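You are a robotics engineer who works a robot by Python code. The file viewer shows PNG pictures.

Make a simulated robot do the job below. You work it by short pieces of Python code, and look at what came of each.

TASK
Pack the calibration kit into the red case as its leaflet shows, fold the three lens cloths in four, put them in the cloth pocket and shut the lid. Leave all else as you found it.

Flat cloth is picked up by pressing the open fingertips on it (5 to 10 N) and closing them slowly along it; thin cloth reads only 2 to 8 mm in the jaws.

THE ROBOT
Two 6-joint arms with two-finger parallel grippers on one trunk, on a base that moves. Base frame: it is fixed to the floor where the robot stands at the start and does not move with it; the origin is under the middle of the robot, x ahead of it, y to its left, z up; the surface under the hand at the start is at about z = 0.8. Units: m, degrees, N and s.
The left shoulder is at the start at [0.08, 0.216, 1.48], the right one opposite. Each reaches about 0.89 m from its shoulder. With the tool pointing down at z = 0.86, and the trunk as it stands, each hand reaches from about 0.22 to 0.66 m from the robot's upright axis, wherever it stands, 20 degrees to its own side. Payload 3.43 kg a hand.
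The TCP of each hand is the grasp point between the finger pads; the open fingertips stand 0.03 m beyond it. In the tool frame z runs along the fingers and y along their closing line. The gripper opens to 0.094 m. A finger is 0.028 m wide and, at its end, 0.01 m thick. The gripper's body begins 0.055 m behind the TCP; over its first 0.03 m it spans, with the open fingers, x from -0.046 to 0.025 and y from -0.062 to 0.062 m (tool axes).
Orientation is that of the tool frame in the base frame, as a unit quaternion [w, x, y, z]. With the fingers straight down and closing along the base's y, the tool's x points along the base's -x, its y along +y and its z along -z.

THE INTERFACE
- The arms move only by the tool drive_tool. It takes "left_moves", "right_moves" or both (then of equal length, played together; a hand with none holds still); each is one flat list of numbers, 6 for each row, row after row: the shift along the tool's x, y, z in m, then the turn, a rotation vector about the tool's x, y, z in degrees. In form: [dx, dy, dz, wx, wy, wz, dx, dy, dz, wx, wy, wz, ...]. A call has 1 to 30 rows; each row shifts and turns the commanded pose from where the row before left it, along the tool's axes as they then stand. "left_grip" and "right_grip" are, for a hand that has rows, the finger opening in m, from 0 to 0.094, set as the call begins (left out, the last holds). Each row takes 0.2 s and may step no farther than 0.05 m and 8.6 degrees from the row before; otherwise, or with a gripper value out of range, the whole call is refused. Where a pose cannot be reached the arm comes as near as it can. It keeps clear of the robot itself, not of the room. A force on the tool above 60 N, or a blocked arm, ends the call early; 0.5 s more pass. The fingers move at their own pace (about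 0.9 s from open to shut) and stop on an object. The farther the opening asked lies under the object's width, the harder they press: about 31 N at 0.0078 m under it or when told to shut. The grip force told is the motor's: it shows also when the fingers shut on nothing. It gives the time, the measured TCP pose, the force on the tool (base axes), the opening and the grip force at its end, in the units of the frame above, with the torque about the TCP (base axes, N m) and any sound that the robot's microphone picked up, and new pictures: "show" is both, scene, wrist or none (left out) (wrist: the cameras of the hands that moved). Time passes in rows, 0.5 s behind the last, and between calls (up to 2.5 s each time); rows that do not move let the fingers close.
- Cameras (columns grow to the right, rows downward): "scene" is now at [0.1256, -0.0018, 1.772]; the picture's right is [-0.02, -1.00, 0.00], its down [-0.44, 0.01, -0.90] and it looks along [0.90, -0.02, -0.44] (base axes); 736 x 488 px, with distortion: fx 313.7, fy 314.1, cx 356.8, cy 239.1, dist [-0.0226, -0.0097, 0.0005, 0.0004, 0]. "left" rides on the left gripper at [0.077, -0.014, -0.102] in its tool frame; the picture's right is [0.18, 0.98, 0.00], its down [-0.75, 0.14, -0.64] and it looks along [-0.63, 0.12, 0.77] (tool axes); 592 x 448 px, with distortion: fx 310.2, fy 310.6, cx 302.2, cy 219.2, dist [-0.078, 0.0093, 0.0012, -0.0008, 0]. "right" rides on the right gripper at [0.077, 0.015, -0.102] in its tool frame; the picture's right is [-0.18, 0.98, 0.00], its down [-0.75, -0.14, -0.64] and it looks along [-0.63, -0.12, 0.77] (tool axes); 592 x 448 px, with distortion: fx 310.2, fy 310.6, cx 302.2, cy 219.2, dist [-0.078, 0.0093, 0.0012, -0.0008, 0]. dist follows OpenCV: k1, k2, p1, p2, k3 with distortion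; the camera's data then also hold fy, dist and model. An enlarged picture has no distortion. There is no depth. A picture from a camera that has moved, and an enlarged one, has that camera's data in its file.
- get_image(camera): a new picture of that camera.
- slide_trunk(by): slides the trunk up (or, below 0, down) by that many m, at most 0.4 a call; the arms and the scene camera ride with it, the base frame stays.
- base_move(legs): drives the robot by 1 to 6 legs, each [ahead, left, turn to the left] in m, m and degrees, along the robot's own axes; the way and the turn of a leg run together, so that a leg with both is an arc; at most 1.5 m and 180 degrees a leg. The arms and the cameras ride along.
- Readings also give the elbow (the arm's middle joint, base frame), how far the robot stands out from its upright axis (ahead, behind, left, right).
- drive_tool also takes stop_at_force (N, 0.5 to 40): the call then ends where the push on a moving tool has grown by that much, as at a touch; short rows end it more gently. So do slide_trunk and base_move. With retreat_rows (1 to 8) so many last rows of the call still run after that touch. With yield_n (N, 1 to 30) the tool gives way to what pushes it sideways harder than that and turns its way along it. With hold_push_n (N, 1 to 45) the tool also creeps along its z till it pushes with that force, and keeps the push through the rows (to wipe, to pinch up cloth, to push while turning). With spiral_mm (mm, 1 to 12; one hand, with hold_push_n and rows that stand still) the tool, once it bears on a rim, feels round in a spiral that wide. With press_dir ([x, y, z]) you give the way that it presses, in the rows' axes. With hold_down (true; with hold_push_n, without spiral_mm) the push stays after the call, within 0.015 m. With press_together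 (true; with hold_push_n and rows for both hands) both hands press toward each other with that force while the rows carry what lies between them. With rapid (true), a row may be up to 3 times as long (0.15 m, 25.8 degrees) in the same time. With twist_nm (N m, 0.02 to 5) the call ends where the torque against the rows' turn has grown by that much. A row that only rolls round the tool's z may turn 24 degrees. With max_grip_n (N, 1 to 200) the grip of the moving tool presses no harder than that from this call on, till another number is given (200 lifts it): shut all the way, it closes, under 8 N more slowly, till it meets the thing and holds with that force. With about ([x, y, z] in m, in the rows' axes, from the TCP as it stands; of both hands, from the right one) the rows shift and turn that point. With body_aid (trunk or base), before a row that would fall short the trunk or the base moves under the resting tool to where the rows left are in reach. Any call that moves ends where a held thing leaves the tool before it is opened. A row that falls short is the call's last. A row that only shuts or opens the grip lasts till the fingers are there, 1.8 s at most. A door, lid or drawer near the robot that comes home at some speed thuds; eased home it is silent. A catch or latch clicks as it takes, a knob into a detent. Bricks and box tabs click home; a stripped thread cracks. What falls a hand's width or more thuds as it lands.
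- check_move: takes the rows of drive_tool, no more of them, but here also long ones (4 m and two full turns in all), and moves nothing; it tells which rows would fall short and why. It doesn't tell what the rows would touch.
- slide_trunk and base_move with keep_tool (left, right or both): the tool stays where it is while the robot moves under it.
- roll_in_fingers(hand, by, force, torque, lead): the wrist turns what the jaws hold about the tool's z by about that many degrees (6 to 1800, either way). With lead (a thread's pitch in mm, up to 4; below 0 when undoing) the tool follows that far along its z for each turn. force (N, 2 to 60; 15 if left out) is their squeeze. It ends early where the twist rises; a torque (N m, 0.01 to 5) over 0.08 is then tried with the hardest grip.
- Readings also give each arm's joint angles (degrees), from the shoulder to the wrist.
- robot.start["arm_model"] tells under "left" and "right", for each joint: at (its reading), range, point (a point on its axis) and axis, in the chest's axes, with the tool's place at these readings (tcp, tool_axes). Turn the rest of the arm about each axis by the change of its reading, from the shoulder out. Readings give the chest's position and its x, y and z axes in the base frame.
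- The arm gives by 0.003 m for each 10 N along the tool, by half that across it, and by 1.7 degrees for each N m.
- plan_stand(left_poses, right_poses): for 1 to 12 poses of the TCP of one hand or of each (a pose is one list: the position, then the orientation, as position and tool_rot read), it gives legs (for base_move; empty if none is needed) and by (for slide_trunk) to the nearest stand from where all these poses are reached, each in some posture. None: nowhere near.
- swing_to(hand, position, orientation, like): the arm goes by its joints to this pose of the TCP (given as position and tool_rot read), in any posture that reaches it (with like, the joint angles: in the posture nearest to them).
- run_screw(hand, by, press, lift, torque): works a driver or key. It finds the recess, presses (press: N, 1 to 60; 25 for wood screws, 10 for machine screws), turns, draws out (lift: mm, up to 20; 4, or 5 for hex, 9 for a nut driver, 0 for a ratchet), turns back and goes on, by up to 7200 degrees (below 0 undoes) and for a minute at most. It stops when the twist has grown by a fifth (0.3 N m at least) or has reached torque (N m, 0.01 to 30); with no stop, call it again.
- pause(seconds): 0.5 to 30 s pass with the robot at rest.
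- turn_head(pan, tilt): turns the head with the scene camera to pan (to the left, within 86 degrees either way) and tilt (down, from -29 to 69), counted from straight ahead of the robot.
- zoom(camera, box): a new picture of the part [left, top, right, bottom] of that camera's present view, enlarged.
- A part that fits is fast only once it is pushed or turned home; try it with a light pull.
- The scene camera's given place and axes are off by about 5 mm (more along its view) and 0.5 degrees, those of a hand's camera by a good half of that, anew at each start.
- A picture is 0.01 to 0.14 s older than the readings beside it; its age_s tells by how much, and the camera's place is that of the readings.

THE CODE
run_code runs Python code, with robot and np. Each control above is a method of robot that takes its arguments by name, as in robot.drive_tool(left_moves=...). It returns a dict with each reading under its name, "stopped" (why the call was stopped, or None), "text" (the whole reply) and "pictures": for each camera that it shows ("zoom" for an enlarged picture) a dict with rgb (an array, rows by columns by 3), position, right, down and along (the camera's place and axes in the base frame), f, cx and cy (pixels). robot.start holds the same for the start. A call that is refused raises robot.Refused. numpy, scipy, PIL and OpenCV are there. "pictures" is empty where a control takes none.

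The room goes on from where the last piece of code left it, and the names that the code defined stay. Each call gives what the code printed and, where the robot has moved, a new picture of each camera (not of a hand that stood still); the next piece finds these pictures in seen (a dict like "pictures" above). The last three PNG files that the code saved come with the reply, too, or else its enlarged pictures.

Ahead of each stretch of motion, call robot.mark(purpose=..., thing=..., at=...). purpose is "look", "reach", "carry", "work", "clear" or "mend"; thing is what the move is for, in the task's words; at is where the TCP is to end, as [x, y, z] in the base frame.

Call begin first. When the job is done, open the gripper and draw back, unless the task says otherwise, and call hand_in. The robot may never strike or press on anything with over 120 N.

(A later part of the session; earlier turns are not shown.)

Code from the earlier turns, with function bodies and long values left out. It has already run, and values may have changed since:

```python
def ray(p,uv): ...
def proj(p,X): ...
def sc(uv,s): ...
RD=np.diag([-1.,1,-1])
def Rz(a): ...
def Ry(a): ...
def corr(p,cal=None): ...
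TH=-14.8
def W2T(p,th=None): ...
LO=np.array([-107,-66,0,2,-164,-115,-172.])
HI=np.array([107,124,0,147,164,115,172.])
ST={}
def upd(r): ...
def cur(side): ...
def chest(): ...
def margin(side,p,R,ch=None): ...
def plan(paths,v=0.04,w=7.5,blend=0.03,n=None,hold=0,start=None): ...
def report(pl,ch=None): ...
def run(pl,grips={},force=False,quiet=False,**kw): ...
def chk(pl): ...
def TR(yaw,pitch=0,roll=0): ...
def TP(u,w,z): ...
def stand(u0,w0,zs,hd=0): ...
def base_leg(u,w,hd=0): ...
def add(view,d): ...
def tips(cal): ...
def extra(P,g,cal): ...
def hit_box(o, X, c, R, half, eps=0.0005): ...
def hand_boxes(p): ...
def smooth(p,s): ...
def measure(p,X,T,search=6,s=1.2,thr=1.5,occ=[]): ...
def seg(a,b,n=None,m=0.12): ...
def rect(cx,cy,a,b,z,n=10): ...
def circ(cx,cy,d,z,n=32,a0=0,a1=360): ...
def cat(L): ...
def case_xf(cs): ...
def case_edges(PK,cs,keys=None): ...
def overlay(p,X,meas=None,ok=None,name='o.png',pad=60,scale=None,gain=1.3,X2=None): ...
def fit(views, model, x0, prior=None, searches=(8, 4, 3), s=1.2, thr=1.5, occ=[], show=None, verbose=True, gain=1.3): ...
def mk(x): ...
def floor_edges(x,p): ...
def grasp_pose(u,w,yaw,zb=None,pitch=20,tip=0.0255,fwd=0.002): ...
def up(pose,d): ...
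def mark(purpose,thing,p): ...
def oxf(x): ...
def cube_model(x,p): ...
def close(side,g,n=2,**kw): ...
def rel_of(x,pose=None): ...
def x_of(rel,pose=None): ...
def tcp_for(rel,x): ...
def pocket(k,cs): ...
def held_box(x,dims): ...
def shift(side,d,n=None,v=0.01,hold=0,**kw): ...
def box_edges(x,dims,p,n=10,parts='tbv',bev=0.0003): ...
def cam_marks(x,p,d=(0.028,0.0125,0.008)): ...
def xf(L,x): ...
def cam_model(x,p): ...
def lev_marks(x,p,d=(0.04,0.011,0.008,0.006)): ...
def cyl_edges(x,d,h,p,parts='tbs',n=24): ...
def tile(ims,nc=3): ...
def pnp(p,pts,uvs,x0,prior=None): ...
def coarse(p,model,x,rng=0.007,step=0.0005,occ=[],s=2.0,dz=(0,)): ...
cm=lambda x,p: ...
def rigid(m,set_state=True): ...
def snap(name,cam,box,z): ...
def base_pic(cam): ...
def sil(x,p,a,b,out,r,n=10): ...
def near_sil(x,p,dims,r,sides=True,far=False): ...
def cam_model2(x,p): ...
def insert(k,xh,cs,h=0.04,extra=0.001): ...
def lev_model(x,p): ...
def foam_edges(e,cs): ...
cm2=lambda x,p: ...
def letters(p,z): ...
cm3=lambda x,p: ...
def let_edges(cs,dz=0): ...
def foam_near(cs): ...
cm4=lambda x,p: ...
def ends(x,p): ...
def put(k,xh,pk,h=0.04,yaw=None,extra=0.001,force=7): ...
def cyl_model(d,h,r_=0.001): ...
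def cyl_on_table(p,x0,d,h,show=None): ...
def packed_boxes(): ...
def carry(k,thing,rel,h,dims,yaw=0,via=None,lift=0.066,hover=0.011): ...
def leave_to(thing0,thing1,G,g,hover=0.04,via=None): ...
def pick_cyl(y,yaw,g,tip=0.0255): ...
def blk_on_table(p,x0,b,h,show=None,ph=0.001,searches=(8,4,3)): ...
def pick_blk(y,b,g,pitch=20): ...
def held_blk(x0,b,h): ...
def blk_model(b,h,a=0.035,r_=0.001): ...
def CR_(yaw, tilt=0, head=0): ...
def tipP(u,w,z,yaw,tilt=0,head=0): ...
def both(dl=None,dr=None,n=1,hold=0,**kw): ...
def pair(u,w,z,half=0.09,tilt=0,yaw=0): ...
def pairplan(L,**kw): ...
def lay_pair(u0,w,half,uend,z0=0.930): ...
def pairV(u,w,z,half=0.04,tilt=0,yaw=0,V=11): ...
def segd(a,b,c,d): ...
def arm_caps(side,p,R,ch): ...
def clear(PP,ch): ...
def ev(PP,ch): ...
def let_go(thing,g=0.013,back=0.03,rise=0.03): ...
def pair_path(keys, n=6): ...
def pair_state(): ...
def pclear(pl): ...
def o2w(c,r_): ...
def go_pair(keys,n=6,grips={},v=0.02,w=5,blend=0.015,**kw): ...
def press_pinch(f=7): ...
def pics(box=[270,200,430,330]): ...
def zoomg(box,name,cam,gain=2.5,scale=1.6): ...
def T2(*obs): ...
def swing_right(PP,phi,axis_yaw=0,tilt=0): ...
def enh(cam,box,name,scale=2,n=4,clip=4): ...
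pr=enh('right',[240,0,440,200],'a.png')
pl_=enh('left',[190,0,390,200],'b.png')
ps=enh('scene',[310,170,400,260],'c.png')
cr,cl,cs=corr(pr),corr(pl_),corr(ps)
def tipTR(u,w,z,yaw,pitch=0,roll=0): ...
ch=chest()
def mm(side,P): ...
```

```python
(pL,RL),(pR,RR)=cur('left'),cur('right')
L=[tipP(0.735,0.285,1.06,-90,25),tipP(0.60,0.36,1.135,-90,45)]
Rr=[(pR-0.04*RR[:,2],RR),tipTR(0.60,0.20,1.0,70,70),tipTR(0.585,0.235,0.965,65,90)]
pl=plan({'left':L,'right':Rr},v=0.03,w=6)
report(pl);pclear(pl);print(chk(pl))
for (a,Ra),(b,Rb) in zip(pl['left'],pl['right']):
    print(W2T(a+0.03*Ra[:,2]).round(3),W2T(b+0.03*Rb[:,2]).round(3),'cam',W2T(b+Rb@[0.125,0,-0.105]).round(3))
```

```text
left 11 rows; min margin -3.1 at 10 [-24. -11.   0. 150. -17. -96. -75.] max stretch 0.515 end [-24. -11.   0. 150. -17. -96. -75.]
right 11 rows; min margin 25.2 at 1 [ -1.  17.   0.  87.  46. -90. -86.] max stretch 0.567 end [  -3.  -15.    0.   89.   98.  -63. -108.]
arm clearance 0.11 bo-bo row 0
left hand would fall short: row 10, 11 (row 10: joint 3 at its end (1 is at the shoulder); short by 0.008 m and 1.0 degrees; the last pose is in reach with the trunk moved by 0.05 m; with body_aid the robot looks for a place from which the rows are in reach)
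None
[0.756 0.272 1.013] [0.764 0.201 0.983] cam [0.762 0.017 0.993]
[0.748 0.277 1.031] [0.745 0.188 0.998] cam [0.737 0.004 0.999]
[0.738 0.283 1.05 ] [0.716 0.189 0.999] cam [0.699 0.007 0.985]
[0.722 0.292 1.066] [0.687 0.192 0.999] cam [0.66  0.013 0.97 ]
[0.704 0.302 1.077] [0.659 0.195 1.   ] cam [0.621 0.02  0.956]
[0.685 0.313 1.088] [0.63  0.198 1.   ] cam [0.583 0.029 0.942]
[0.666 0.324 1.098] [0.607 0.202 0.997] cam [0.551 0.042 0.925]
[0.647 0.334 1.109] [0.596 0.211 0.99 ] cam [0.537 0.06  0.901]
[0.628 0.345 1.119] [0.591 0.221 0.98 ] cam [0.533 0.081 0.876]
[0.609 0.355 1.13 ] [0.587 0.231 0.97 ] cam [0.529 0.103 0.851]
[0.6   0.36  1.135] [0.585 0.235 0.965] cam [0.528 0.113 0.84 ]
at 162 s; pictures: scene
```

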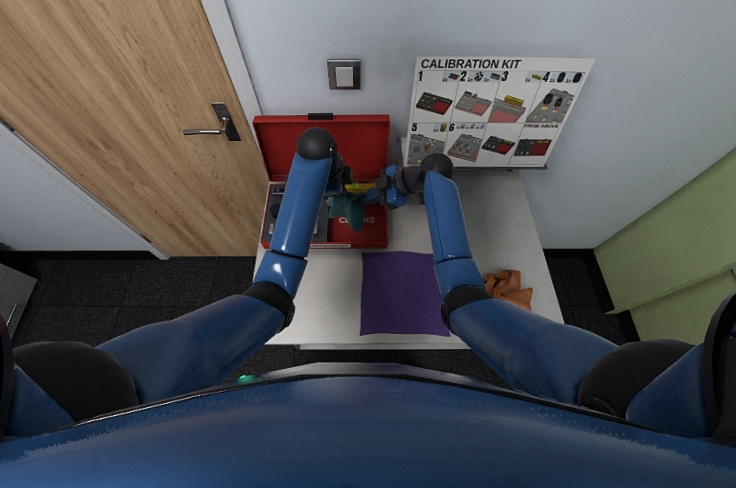

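```python
for zs in (1.449,1.50):
    ch=stand(0.169,0.225,zs)
    print('chest',zs)
    for u,w,z in((0.63,0.33,1.13),(0.62,0.30,1.13),(0.60,0.30,1.13)):
        print(' L',(u,w,z),[(p,h,mm('left',tipP(u,w,z,-90+h,p,h))) for h in(0,-25) for p in(35,45,55)])
    for u,w,z in((0.60,0.30,1.22),(0.58,0.30,1.22),(0.58,0.25,1.22)):
        print(' R',(u,w,z),[(y,p,mm('right',tipTR(u,w,z,y,p))) for y in(30,50,70,90) for p in(55,70,90)])
print(W2T(chest()[0]),ST['robot x, y, heading'])
```

```text
chest 1.449
 L (0.63, 0.33, 1.13) [(35, 0, '5/0.30'), (45, 0, '3/0.29'), (55, 0, '3/0.29'), (35, -25, '5/0.29'), (45, -25, '2/0.28'), (55, -25, '2/0.28')]
 L (0.62, 0.3, 1.13) [(35, 0, '4/0.30'), (45, 0, '5/0.29'), (55, 0, '5/0.29'), (35, -25, '4/0.29'), (45, -25, '2/0.28'), (55, -25, '2/0.28')]
 L (0.6, 0.3, 1.13) [(35, 0, '3/0.29'), (45, 0, '2/0.28'), (55, 0, '2/0.28'), (35, -25, '1/0.27'), (45, -25, '-1/0.26'), (55, -25, '-1/0.26')]
 R (0.6, 0.3, 1.22) [(30, 55, '3/0.28'), (30, 70, '3/0.28'), (30, 90, '10/0.32'), (50, 55, '3/0.29'), (50, 70, '3/0.28'), (50, 90, '11/0.32'), (70, 55, '10/0.32'), (70, 70, '11/0.32'), (70, 90, '18/0.36'), (90, 55, '5/0.38'), (90, 70, '18/0.39'), (90, 90, '31/0.42')]
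 R (0.58, 0.3, 1.22) [(30, 55, '1/0.27'), (30, 70, '1/0.27'), (30, 90, '9/0.31'), (50, 55, '0/0.27'), (50, 70, '0/0.27'), (50, 90, '8/0.31'), (70, 55, '6/0.30'), (70, 70, '7/0.31'), (70, 90, '15/0.35'), (90, 55, '5/0.36'), (90, 70, '19/0.37'), (90, 90, '27/0.41')]
 R (0.58, 0.25, 1.22) [(30, 55, '-5/0.24'), (30, 70, '-5/0.24'), (30, 90, '4/0.29'), (50, 55, '-4/0.25'), (50, 70, '-3/0.25'), (50, 90, '6/0.30'), (70, 55, '4/0.29'), (70, 70, '6/0.30'), (70, 90, '14/0.34'), (90, 55, '0/0.35'), (90, 70, '13/0.36'), (90, 90, '26/0.40')]
chest 1.5
 L (0.63, 0.33, 1.13) [(35, 0, '10/0.32'), (45, 0, '9/0.32'), (55, 0, '10/0.32'), (35, -25, '10/0.32'), (45, -25, '8/0.31'), (55, -25, '9/0.31')]
 L (0.62, 0.3, 1.13) [(35, 0, '11/0.33'), (45, 0, '10/0.32'), (55, 0, '11/0.33'), (35, -25, '9/0.32'), (45, -25, '8/0.31'), (55, -25, '8/0.31')]
 L (0.6, 0.3, 1.13) [(35, 0, '9/0.31'), (45, 0, '8/0.31'), (55, 0, '9/0.32'), (35, -25, '6/0.30'), (45, -25, '5/0.29'), (55, -25, '6/0.30')]
 R (0.6, 0.3, 1.22) [(30, 55, '7/0.31'), (30, 70, '9/0.31'), (30, 90, '18/0.36'), (50, 55, '7/0.31'), (50, 70, '9/0.31'), (50, 90, '18/0.36'), (70, 55, '13/0.34'), (70, 70, '16/0.35'), (70, 90, '25/0.40'), (90, 55, '10/0.39'), (90, 70, '22/0.41'), (90, 90, '33/0.45')]
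 R (0.58, 0.3, 1.22) [(30, 55, '5/0.29'), (30, 70, '7/0.30'), (30, 90, '16/0.35'), (50, 55, '4/0.29'), (50, 70, '6/0.30'), (50, 90, '16/0.35'), (70, 55, '10/0.32'), (70, 70, '13/0.34'), (70, 90, '22/0.38'), (90, 55, '10/0.37'), (90, 70, '22/0.39'), (90, 90, '34/0.44')]
 R (0.58, 0.25, 1.22) [(30, 55, '-1/0.26'), (30, 70, '2/0.28'), (30, 90, '12/0.33'), (50, 55, '0/0.27'), (50, 70, '3/0.28'), (50, 90, '13/0.34'), (70, 55, '8/0.31'), (70, 70, '11/0.33'), (70, 90, '21/0.38'), (90, 55, '5/0.37'), (90, 70, '16/0.39'), (90, 90, '26/0.43')]
[0.1692 0.2258 1.4494] [0.2221, 0.1743, -14.9]
at 162 s; pictures: none, as the robot has not moved
```

```python
(pL,RL),(pR,RR)=cur('left'),cur('right')
L=[tipP(0.74,0.28,1.06,-90,25),tipP(0.625,0.32,1.128,-90,42)]
Rr=[(pR-0.04*RR[:,2],RR),tipTR(0.625,0.18,1.0,70,70),tipTR(0.585,0.205,0.965,65,90)]
pl=plan({'left':L,'right':Rr},v=0.028,w=6,hold=2)
for s in pl: pl[s]=[cur(s)]+pl[s]
pclear(pl)
mark('mend','teal lens cloth',Rr[-1][0])
r=run(pl,grips={'right':0.03})
```

```text
arm clearance 0.1 bo-bo row 0
left 14 rows; min margin 4.2 at 11 [ -29.   -3.    0.  143.  -19. -101.  -71.] max stretch 0.529 end [ -29.   -3.    0.  143.  -19. -101.  -71.]
right 14 rows; min margin 25.2 at 2 [ -1.  18.   0.  86.  46. -90. -86.] max stretch 0.576 end [   4.  -15.    0.   88.   96.  -70. -107.]
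t 165.7 stopped: None
left T [0.6047 0.3217 1.1512] yaw -89.4 pitch 0.6 roll 41.7 F [-0.7, 0.2, 1.8] Tq [0.11, 0.31, -0.03] w 0.0031 gf 31.3 q [-28.2, -3.3, 0.0, 143.2, -18.2, -100.9, -71.3]
right T [0.5724 0.1779 0.9654] yaw 65.2 pitch 89.6 roll -0.2 F [0.1, 1.2, 0.2] Tq [0.21, 0.32, 0.31] w 0.0299 gf 0.0 q [4.4, -14.8, 0.0, 88.8, 95.6, -70.3, -107.1]
base [0.2222, 0.1743, -14.9] chest [0.2209, 0.1751, 1.4494] out [0.46, 0.38, 0.35, 0.35]
  > left joints allow a turn about the tool's z of: [100.0, -240.0]
  > right joints allow a turn about the tool's z of: [280.0, -60.0]
at 166 s; pictures: scene, right, left
```

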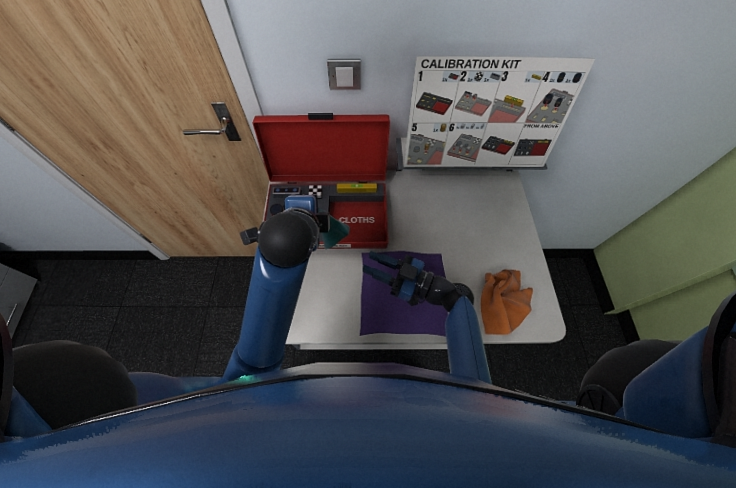

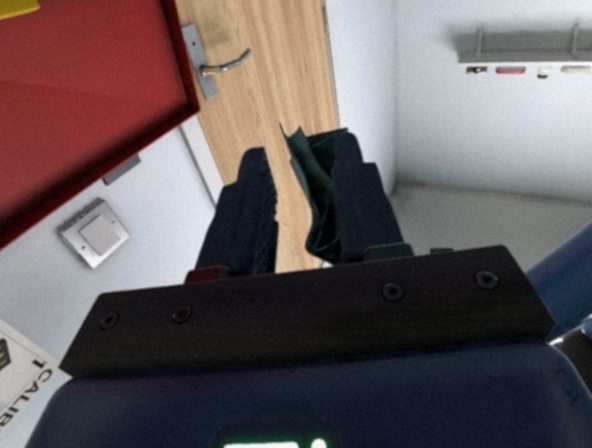

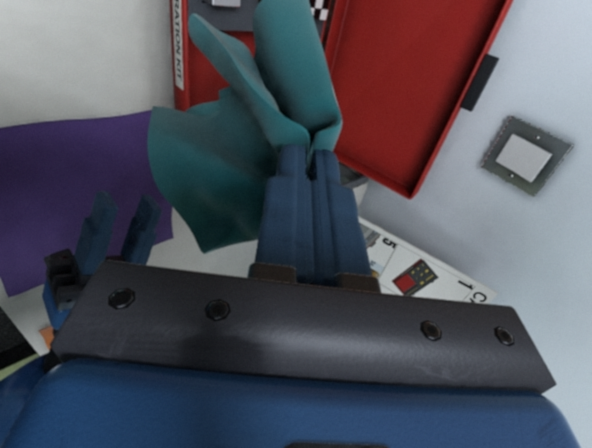

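```python
pr=enh('right',[230,100,400,280],'a.png')
pl_=enh('left',[100,0,400,270],'b.png')
ps=enh('scene',[290,190,400,290],'c.png')
```

```text
at 166 s; pictures: a.png, b.png, c.png
```

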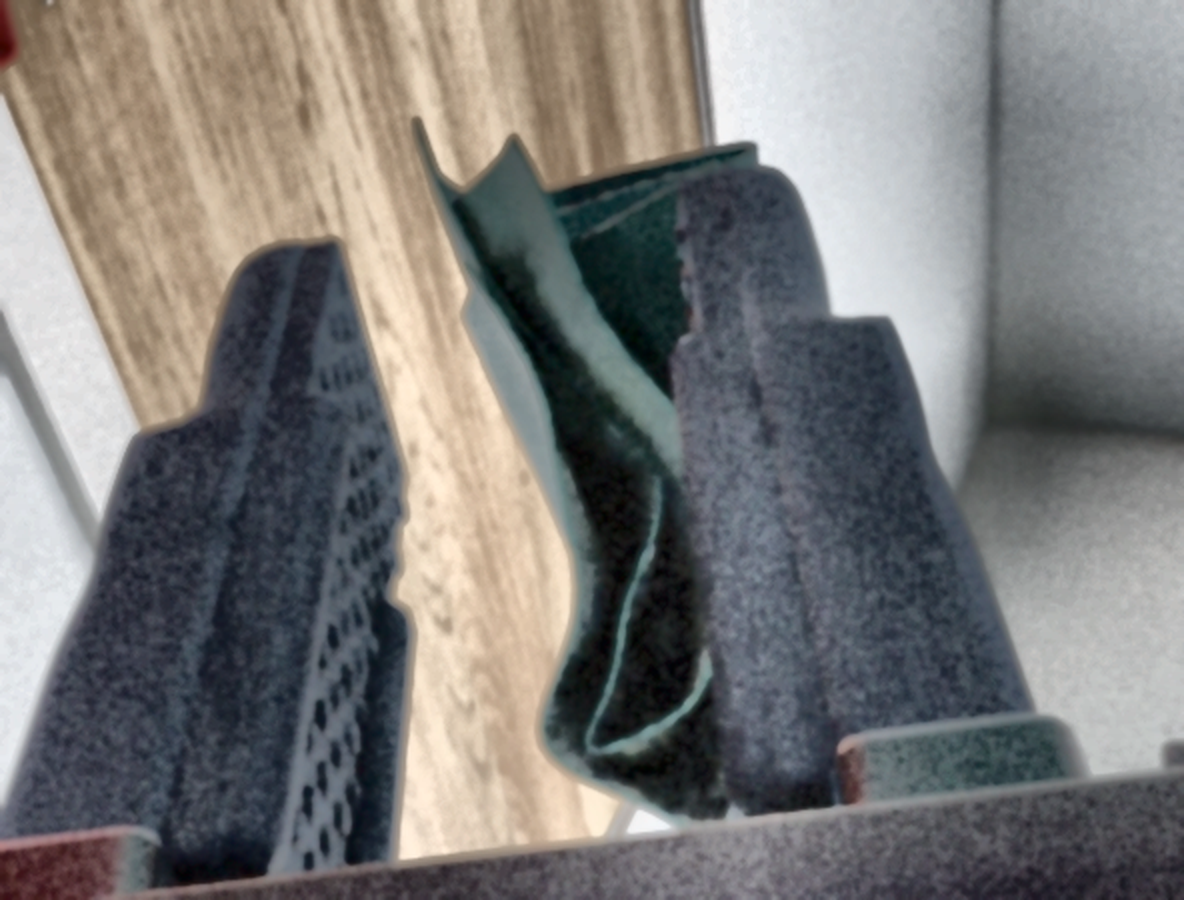

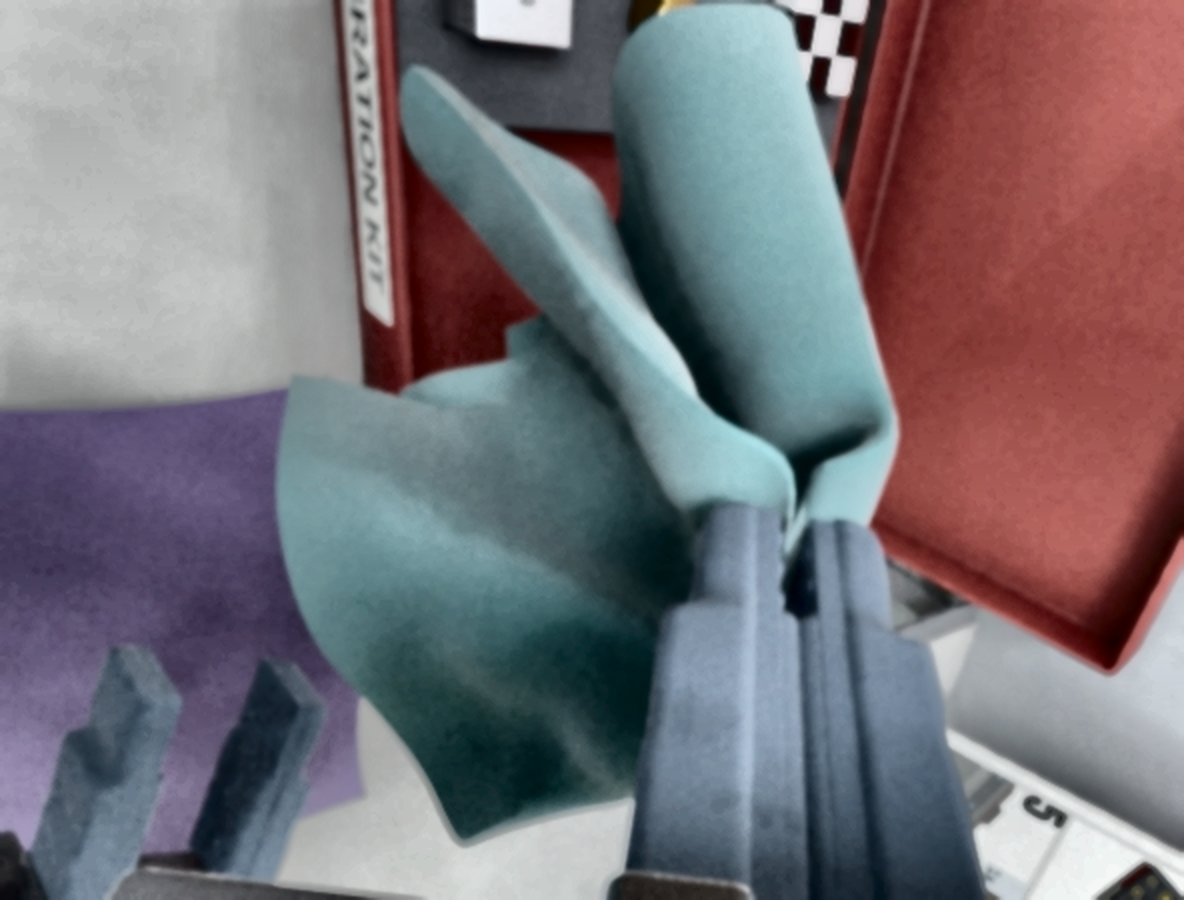

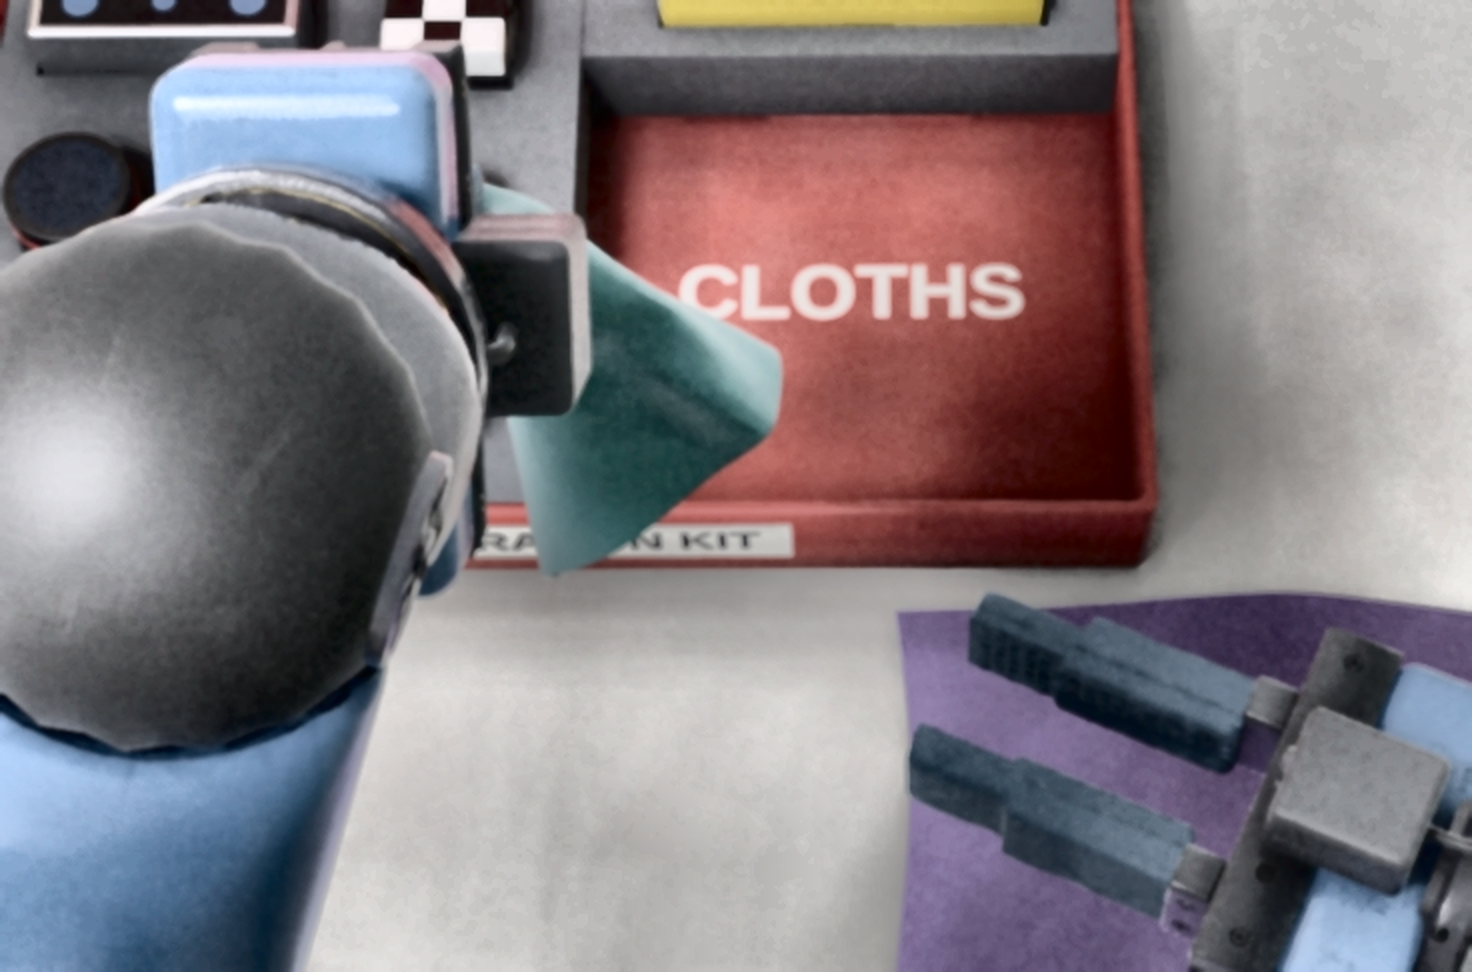

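```python
cr,cl,cs=corr(pr),corr(pl_),corr(ps)
def epi(pa,uva,pb,depths,s=2):
    v=ray(pa,sc(uva,s))[0]
    X=np.array(pa['position'])+np.outer(depths,v)
    return [(W2T(x).round(3).tolist(),((uv+0.5)*s-0.5).round(0).tolist()) for x,uv in zip(X,proj(pb,X))]
def pj(p,Tpt,s=2): return ((proj(p,TP(*Tpt))[0]+0.5)*s-0.5).round(0)
K1,e=T2((cl,(292,378),2),(cs,(550,575),2));print('K1',K1,e,'in right',pj(cr,K1))
for q in((770,430),(780,400),(780,355)):
    C1,e=T2((cl,(465,845),2),(cs,q,2));print('C1',q,C1,e,'in right',pj(cr,C1))
pL,RL=cur('left');print('tip',W2T(pL+0.03*RL[:,2]))
for uv in((545,720),(595,750),(680,820)):
    print(uv,epi(cr,uv,cs,np.array([0.27,0.28,0.29,0.30,0.31,0.32])))
for uv in((415,118),(515,135),(755,145)):
    print(uv,epi(cr,uv,cl,np.array([0.25,0.27,0.29,0.31,0.33])))
```

```text
K1 [0.6014 0.305  0.9974] [0.4 0.4] in right [737. 174.]
C1 (770, 430) [0.5917 0.2465 1.09  ] [0.6 0.6] in right [728. 840.]
C1 (780, 400) [0.5955 0.2443 1.0901] [4. 4.] in right [703. 845.]
C1 (780, 355) [0.5997 0.2445 1.093 ] [9.1 9.1] in right [682. 850.]
tip [0.6246 0.3216 1.1288]
(545, 720) [([0.626, 0.252, 1.076], [749.0, 333.0]), ([0.63, 0.258, 1.082], [722.0, 303.0]), ([0.634, 0.264, 1.089], [696.0, 272.0]), ([0.638, 0.27, 1.096], [668.0, 241.0]), ([0.643, 0.276, 1.103], [641.0, 210.0]), ([0.647, 0.282, 1.11], [613.0, 178.0])]
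(595, 750) [([0.617, 0.252, 1.081], [748.0, 355.0]), ([0.621, 0.258, 1.088], [721.0, 325.0]), ([0.625, 0.264, 1.095], [694.0, 295.0]), ([0.629, 0.27, 1.102], [666.0, 265.0]), ([0.632, 0.276, 1.109], [638.0, 234.0]), ([0.636, 0.282, 1.116], [610.0, 203.0])]
(680, 820) [([0.601, 0.249, 1.091], [759.0, 394.0]), ([0.605, 0.255, 1.098], [732.0, 365.0]), ([0.608, 0.261, 1.106], [705.0, 336.0]), ([0.611, 0.267, 1.113], [677.0, 307.0]), ([0.614, 0.272, 1.121], [648.0, 277.0]), ([0.617, 0.278, 1.128], [619.0, 246.0])]
(415, 118) [([0.646, 0.285, 0.979], [445.0, 409.0]), ([0.656, 0.3, 0.987], [494.0, 358.0]), ([0.666, 0.316, 0.994], [546.0, 304.0]), ([0.676, 0.332, 1.001], [600.0, 247.0]), ([0.687, 0.347, 1.008], [659.0, 187.0])]
(515, 135) [([0.632, 0.291, 0.985], [404.0, 402.0]), ([0.641, 0.307, 0.992], [452.0, 347.0]), ([0.65, 0.323, 1.0], [502.0, 288.0]), ([0.66, 0.339, 1.008], [557.0, 224.0]), ([0.669, 0.355, 1.015], [616.0, 155.0])]
(755, 145) [([0.597, 0.304, 0.992], [266.0, 376.0]), ([0.604, 0.321, 1.0], [302.0, 308.0]), ([0.61, 0.338, 1.008], [343.0, 232.0]), ([0.617, 0.355, 1.017], [388.0, 147.0]), ([0.623, 0.372, 1.025], [439.0, 51.0])]
at 166 s; pictures: none, as the robot has not moved
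```

```python
ch=chest()
for u,z in((0.76,1.01),(0.78,1.01),(0.80,1.01),(0.80,1.02)):
    print(u,z,[(t,mm('left',pairV(u,0.231,z,0.0385,t,0,9)[0])) for t in(0,4,8,12)],[(t,mm('right',pairV(u,0.205,z-0.005,0.0385,t,0,42)[1])) for t in(0,4,8,12)])
```

```text
0.76 1.01 [(0, '6/0.57'), (4, '8/0.55'), (8, '11/0.54'), (12, '13/0.53')] [(0, '15/0.58'), (4, '17/0.57'), (8, '19/0.56'), (12, '22/0.55')]
0.78 1.01 [(0, '8/0.59'), (4, '10/0.57'), (8, '13/0.56'), (12, '15/0.54')] [(0, '17/0.60'), (4, '19/0.59'), (8, '21/0.58'), (12, '23/0.57')]
0.8 1.01 [(0, '11/0.60'), (4, '13/0.59'), (8, '15/0.58'), (12, '17/0.56')] [(0, '19/0.61'), (4, '20/0.60'), (8, '22/0.59'), (12, '25/0.58')]
0.8 1.02 [(0, '9/0.60'), (4, '11/0.59'), (8, '13/0.57'), (12, '16/0.56')] [(0, '17/0.61'), (4, '19/0.60'), (8, '21/0.59'), (12, '23/0.58')]
at 166 s; pictures: none, as the robot has not moved
```

```python
Lp=pairV(0.78,0.231,1.015,0.0385,0,0,9)[0]
L=[tipP(0.72,0.29,1.08,-90,18),Lp]
Rr=[tipTR(0.68,0.14,1.01,80,62),tipTR(0.78,0.172,1.015,90,42)]
pl=plan({'left':L,'right':Rr},v=0.022,w=5,hold=4)
pclear(pl)
for (a,Ra),(b,Rb) in zip(pl['left'],pl['right']):
    print(W2T(a+0.03*Ra[:,2]).round(3),W2T(b+0.03*Rb[:,2]).round(3),'cam',W2T(b+Rb@[0.125,0,-0.105]).round(3))
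mark('mend','teal lens cloth',Rr[-1][0])
r=run(pl,grips={'right':0.055})
pr=enh('right',[190,0,440,200],'a.png')
pl_=enh('left',[170,0,420,200],'b.png')
ps=enh('scene',[310,170,400,260],'c.png')
```

```text
arm clearance 0.128 bo-bo row 12
[0.633 0.319 1.125] [0.593 0.2   0.969] cam [0.537 0.071 0.85 ]
[0.647 0.314 1.117] [0.607 0.191 0.975] cam [0.554 0.052 0.867]
[0.661 0.309 1.11 ] [0.621 0.181 0.982] cam [0.572 0.033 0.885]
[0.676 0.305 1.102] [0.636 0.172 0.989] cam [0.589 0.016 0.903]
[0.69  0.3   1.095] [0.65  0.162 0.995] cam [ 0.608 -0.001  0.922]
[0.704 0.295 1.088] [0.664 0.152 1.002] cam [ 0.627 -0.018  0.941]
[0.718 0.291 1.079] [0.68  0.146 1.007] cam [ 0.648 -0.029  0.959]
[0.73  0.287 1.068] [0.698 0.147 1.011] cam [ 0.672 -0.032  0.975]
[0.742 0.283 1.056] [0.716 0.152 1.012] cam [ 0.696 -0.029  0.988]
[0.753 0.279 1.044] [0.735 0.158 1.012] cam [ 0.721 -0.025  1.   ]
[0.764 0.275 1.032] [0.753 0.164 1.013] cam [ 0.745 -0.02   1.013]
[0.775 0.271 1.02 ] [0.772 0.169 1.014] cam [ 0.769 -0.014  1.026]
[0.78  0.269 1.015] [0.78  0.172 1.015] cam [ 0.78  -0.011  1.032]
[0.78  0.269 1.015] [0.78  0.172 1.015] cam [ 0.78  -0.011  1.032]
[0.78  0.269 1.015] [0.78  0.172 1.015] cam [ 0.78  -0.011  1.032]
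[0.78  0.269 1.015] [0.78  0.172 1.015] cam [ 0.78  -0.011  1.032]
[0.78  0.269 1.015] [0.78  0.172 1.015] cam [ 0.78  -0.011  1.032]
left 17 rows; min margin 1.7 at 6 [ -21.   20.    0.  111.   -6. -113.  -73.] max stretch 0.585 end [ -14.   35.    0.   75.    9. -108.  -73.]
right 17 rows; min margin 15.8 at 12 [ -1.  30.   0.  73.  43. -99. -81.] max stretch 0.592 end [ -1.  30.   0.  73.  43. -99. -81.]
t 169.6 stopped: None
left T [0.7805 0.2736 1.0448] yaw -89.9 pitch 8.8 roll 0.2 F [0.8, 0.6, -1.2] Tq [-0.08, 0.13, -0.06] w 0.0031 gf 31.0 q [-14.4, 34.8, 0.0, 75.4, 8.9, -107.6, -72.5]
right T [0.7799 0.1513 1.0366] yaw 89.6 pitch 42.4 roll 0.2 F [-0.7, -0.2, -1.6] Tq [0.27, 0.02, -0.02] w 0.055 gf 0.0 q [-0.3, 29.8, 0.0, 73.0, 43.1, -99.1, -80.6]
base [0.2222, 0.1743, -14.9] chest [0.2213, 0.175, 1.4494] out [0.66, 0.38, 0.35, 0.35]
  > left joints allow a turn about the tool's z of: [100.0, -240.0]
  > right joints allow a turn about the tool's z of: [250.0, -90.0]
at 170 s; pictures: scene, right, left, a.png, b.png, c.png
```

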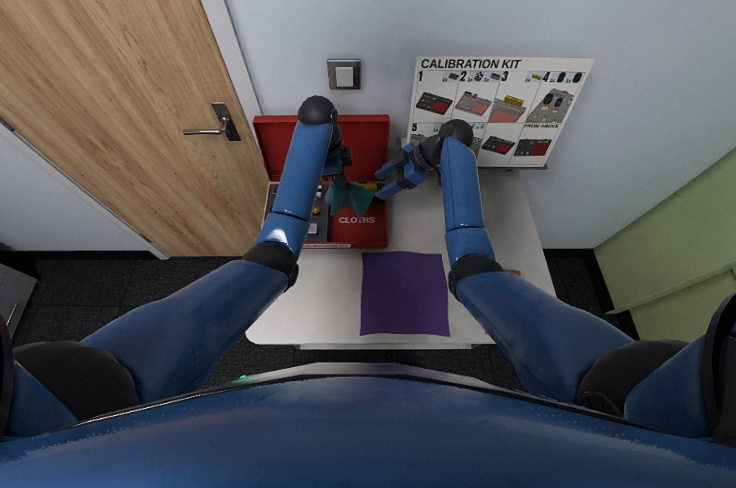

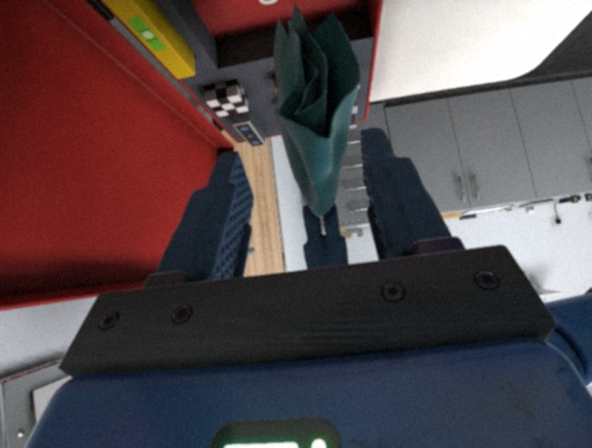

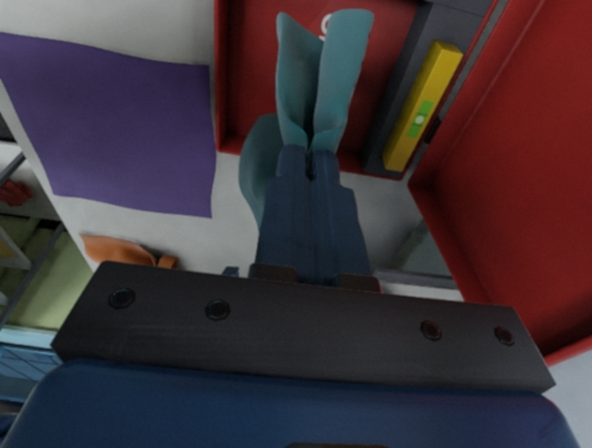

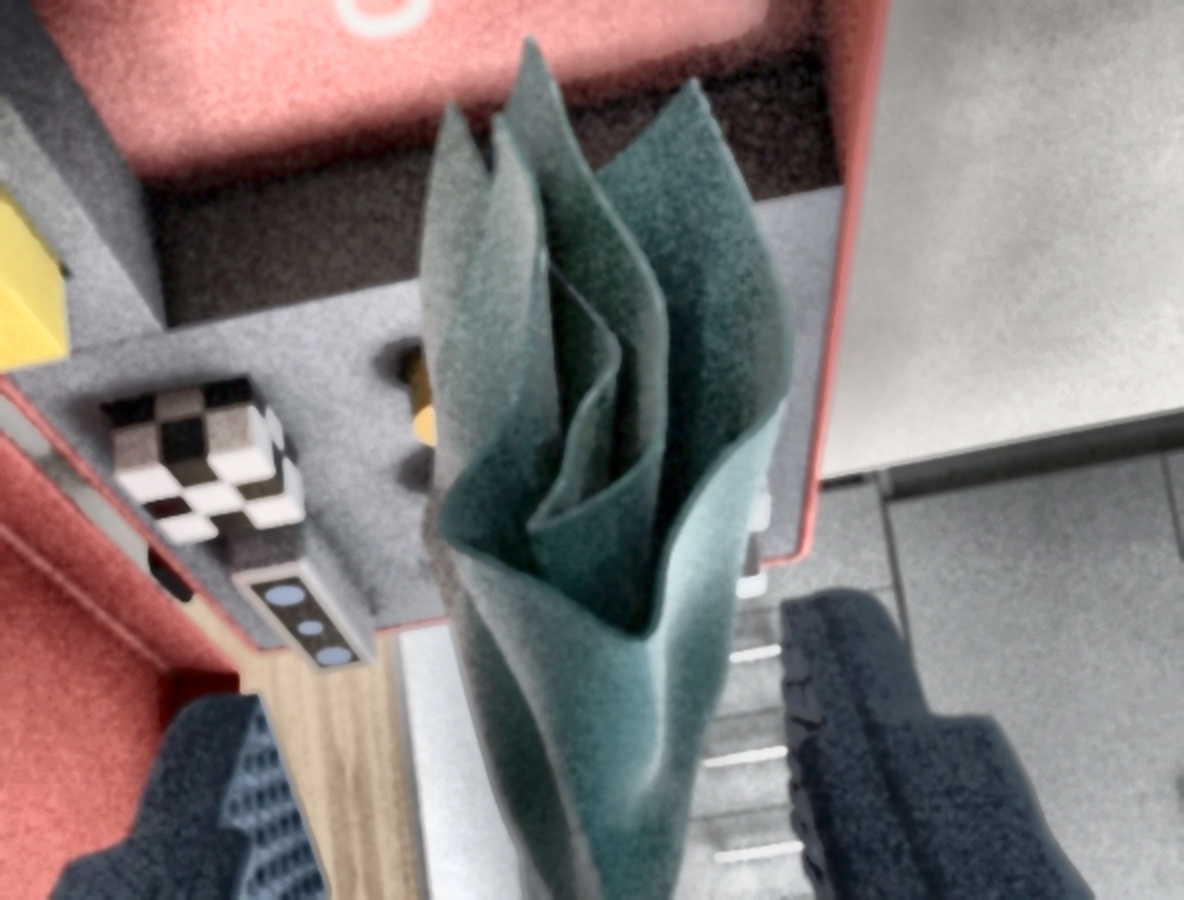

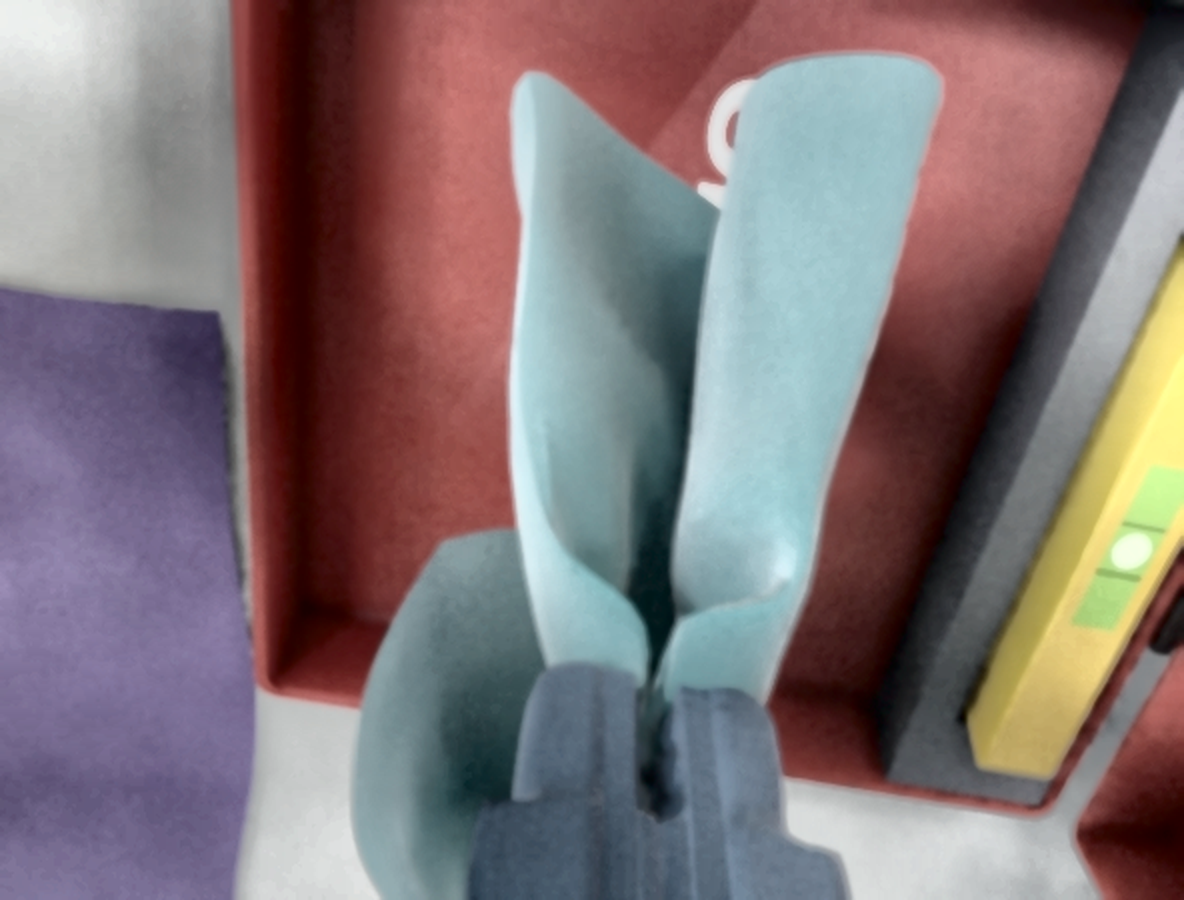

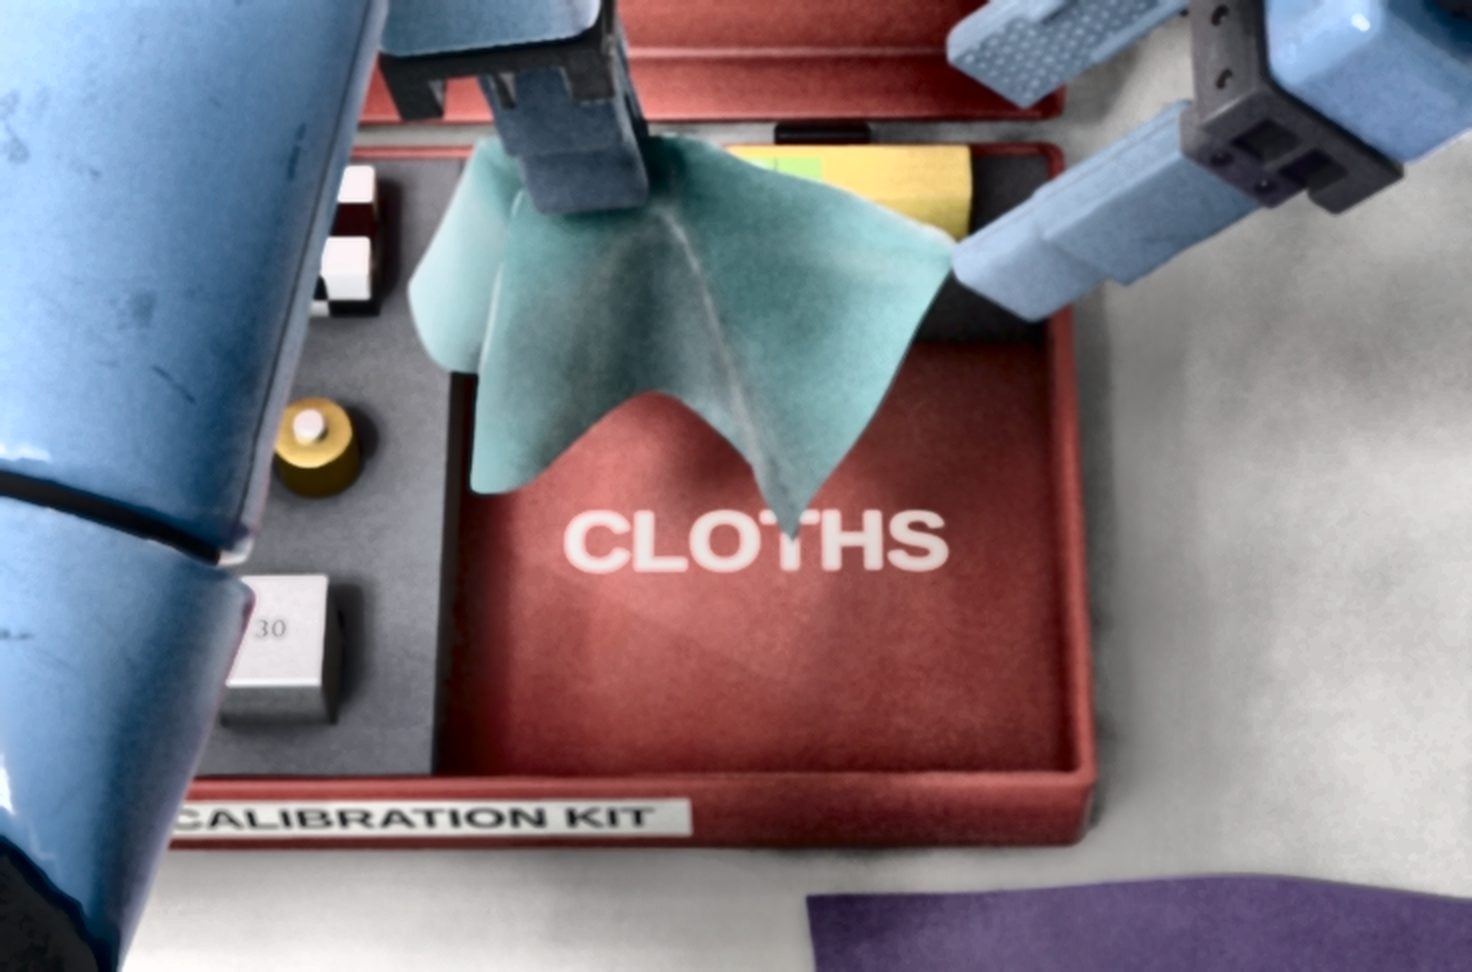

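```python
cr,cl,cs=corr(pr),corr(pl_),corr(ps)
C1,e=T2((cr,(645,638),2),(cs,(958,248),2));print('C1',C1,e)
K1,e=T2((cr,(692,82),2),(cs,(793,540),2));print('K1',K1,e,np.linalg.norm(K1-C1))
pL,RL=cur('left');O=W2T(pL+RL@[0.02,0,0.012]);print('O',O,np.linalg.norm(C1-O),np.linalg.norm(K1-O))
def on_sphere(p,uv,O,r,s=2):
    v=ray(p,sc(uv,s))[0];c=np.array(p['position'])-TP(*O)
    b=v@c;d=b*b-(c@c-r*r)
    t=-b-np.sqrt(max(d,0)); return W2T(np.array(p['position'])+t*v)
rC=np.linalg.norm(C1-O);rK=np.linalg.norm(K1-O)
for nm,uv,r_ in(('outer far shoulder',(440,530),rC*1.02),('inner apex',(530,525),rC),('inner near shoulder',(660,455),rC*1.02),('inner far bulge',(618,350),rC*1.05),('K2',(450,102),rK),('K3',(498,118),rK),('K4',(530,38),rK)):
    print(nm,on_sphere(cr,uv,O,r_).round(4))
# depth-aware arc lengths
def arcs(pts,side):
    s=0;P=[on_sphere(cr,pts[0],O,rC)]
    for uv in pts[1:]:
        for _ in range(6):
            s1=s+ (np.linalg.norm(X-P[-1]) if _ else 0.01)
            r_=rC+(rK-rC)*(np.hypot(.125,s1)-.125)/(.1768-.125)
            X=on_sphere(cr,uv,O,r_)
        s+=np.linalg.norm(X-P[-1]);P.append(X)
    return s,P[-1].round(3)
print('outer near',arcs([(645,638),(662,570),(700,485),(770,420),(792,350),(770,250),(735,160),(692,82)],1))
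print('outer far',arcs([(645,638),(550,585),(445,540),(448,490),(510,420),(535,300),(520,200),(450,102)],1))
print('inner near',arcs([(530,525),(600,495),(660,455),(667,330),(640,260),(590,180),(530,38)],1))
print('inner far',arcs([(530,525),(565,460),(618,360),(590,305),(548,255),(535,190),(498,118)],1))
```

```text
C1 [0.7668 0.1783 1.0003] [1.2 1.2]
K1 [0.7472 0.219  0.8936] [1. 1.] 0.11580794415752584
O [0.7805 0.2915 1.0299] 0.11784236979877856 0.15796511358999288
outer far shoulder [0.7901 0.1834 0.9784]
inner apex [0.7786 0.1853 0.979 ]
inner near shoulder [0.7607 0.1886 0.971 ]
inner far bulge [0.7642 0.2007 0.9475]
K2 [0.78   0.1659 0.9342]
K3 [0.7741 0.1598 0.943 ]
K4 [0.77   0.182  0.9131]
outer near (np.float64(0.10994974136651513), array([0.749, 0.191, 0.917]))
outer far (np.float64(0.11033291392706045), array([0.782, 0.188, 0.915]))
inner near (np.float64(0.10543761971510181), array([0.77 , 0.182, 0.913]))
inner far (np.float64(0.08838237290063228), array([0.776, 0.192, 0.915]))
at 170 s; pictures: none, as the robot has not moved
```

```python
def tipTT(u,w,z,yaw,pitch,tilt):
    R=Rz(TH)@Ry(-tilt)@Rz(yaw)@Ry(-pitch)@RD; return TP(u,w,z)-0.03*R[:,2],R
for u,w,z in((0.78,0.27,1.03),(0.78,0.32,1.04),(0.76,0.37,1.05),(0.72,0.40,1.05)):
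    print((u,w,z),[(p,t,mm('left',tipTT(u,w,z,-90,p,t))) for p in(-25,-40,-55) for t in(0,15)])
    print('    R',[(p,mm('right',tipTT(u,w-0.03,z-0.09,90,p,0))) for p in(55,70,80)])
```

```text
(0.78, 0.27, 1.03) [(-25, 0, '3/0.63'), (-25, 15, '9/0.59'), (-40, 0, '6/0.67'), (-40, 15, '8/0.63'), (-55, 0, '9/0.70'), (-55, 15, '11/0.68')]
    R [(55, '34/0.65'), (70, '16/0.68'), (80, '11/0.71')]
(0.78, 0.32, 1.04) [(-25, 0, '0/0.61'), (-25, 15, '7/0.56'), (-40, 0, '2/0.64'), (-40, 15, '7/0.60'), (-55, 0, '5/0.68'), (-55, 15, '7/0.65')]
    R [(55, '37/0.65'), (70, '24/0.68'), (80, '11/0.70')]
(0.76, 0.37, 1.05) [(-25, 0, '-4/0.57'), (-25, 15, '5/0.52'), (-40, 0, '-2/0.60'), (-40, 15, '5/0.56'), (-55, 0, '-0/0.63'), (-55, 15, '4/0.61')]
    R [(55, '40/0.64'), (70, '38/0.66'), (80, '11/0.69')]
(0.72, 0.4, 1.05) [(-25, 0, '-8/0.53'), (-25, 15, '2/0.48'), (-40, 0, '-6/0.55'), (-40, 15, '2/0.52'), (-55, 0, '-4/0.59'), (-55, 15, '2/0.56')]
    R [(55, '41/0.61'), (70, '44/0.64'), (80, '39/0.66')]
at 170 s; pictures: none, as the robot has not moved
```

```python
Lp=tipTT(0.775,0.33,1.045,-90,-40,2)
Rp=tipTT(0.77,0.238,1.008,90,56,2)
pl=plan({'left':[Lp],'right':[Rp]},v=0.02,w=5.5,hold=4)
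pclear(pl);print(chk(pl))
mark('mend','teal lens cloth',Rp[0])
r=run(pl)
pr=enh('right',[190,0,440,200],'a.png')
pl_=enh('left',[170,0,420,200],'b.png')
ps=enh('scene',[290,170,380,260],'c.png')
```

```text
arm clearance 0.046 wr-wr row 9
every row is in reach
None
left 14 rows; min margin 0.7 at 9 [ -27.   41.    0.   61.  -40. -114.  -75.] max stretch 0.624 end [ -27.   41.    0.   61.  -40. -114.  -75.]
right 14 rows; min margin 16.6 at 0 [ -0.  30.   0.  73.  44. -98. -81.] max stretch 0.603 end [ -4.  27.   0.  69.  56. -89. -85.]
t 173.0 stopped: None
left T [0.7747 0.3111 1.0677] yaw -90.2 pitch -39.6 roll 1.9 F [1.1, 0.5, 0.2] Tq [0.06, 0.25, 0.15] w 0.0031 gf 30.5 q [-26.6, 40.5, 0.0, 61.2, -39.7, -114.3, -75.6]
right T [0.769  0.2132 1.0244] yaw 90.0 pitch 55.6 roll -1.9 F [-0.6, -1.3, -1.4] Tq [0.34, 0.11, 0.18] w 0.055 gf 0.0 q [-3.8, 27.0, 0.0, 69.2, 55.3, -89.2, -84.4]
base [0.2221, 0.1743, -14.9] chest [0.2212, 0.175, 1.4494] out [0.65, 0.38, 0.35, 0.35]
  > left joints allow a turn about the tool's z of: [90.0, -240.0]
  > right joints allow a turn about the tool's z of: [150.0, -80.0]
at 173 s; pictures: scene, right, left, a.png, b.png, c.png
```

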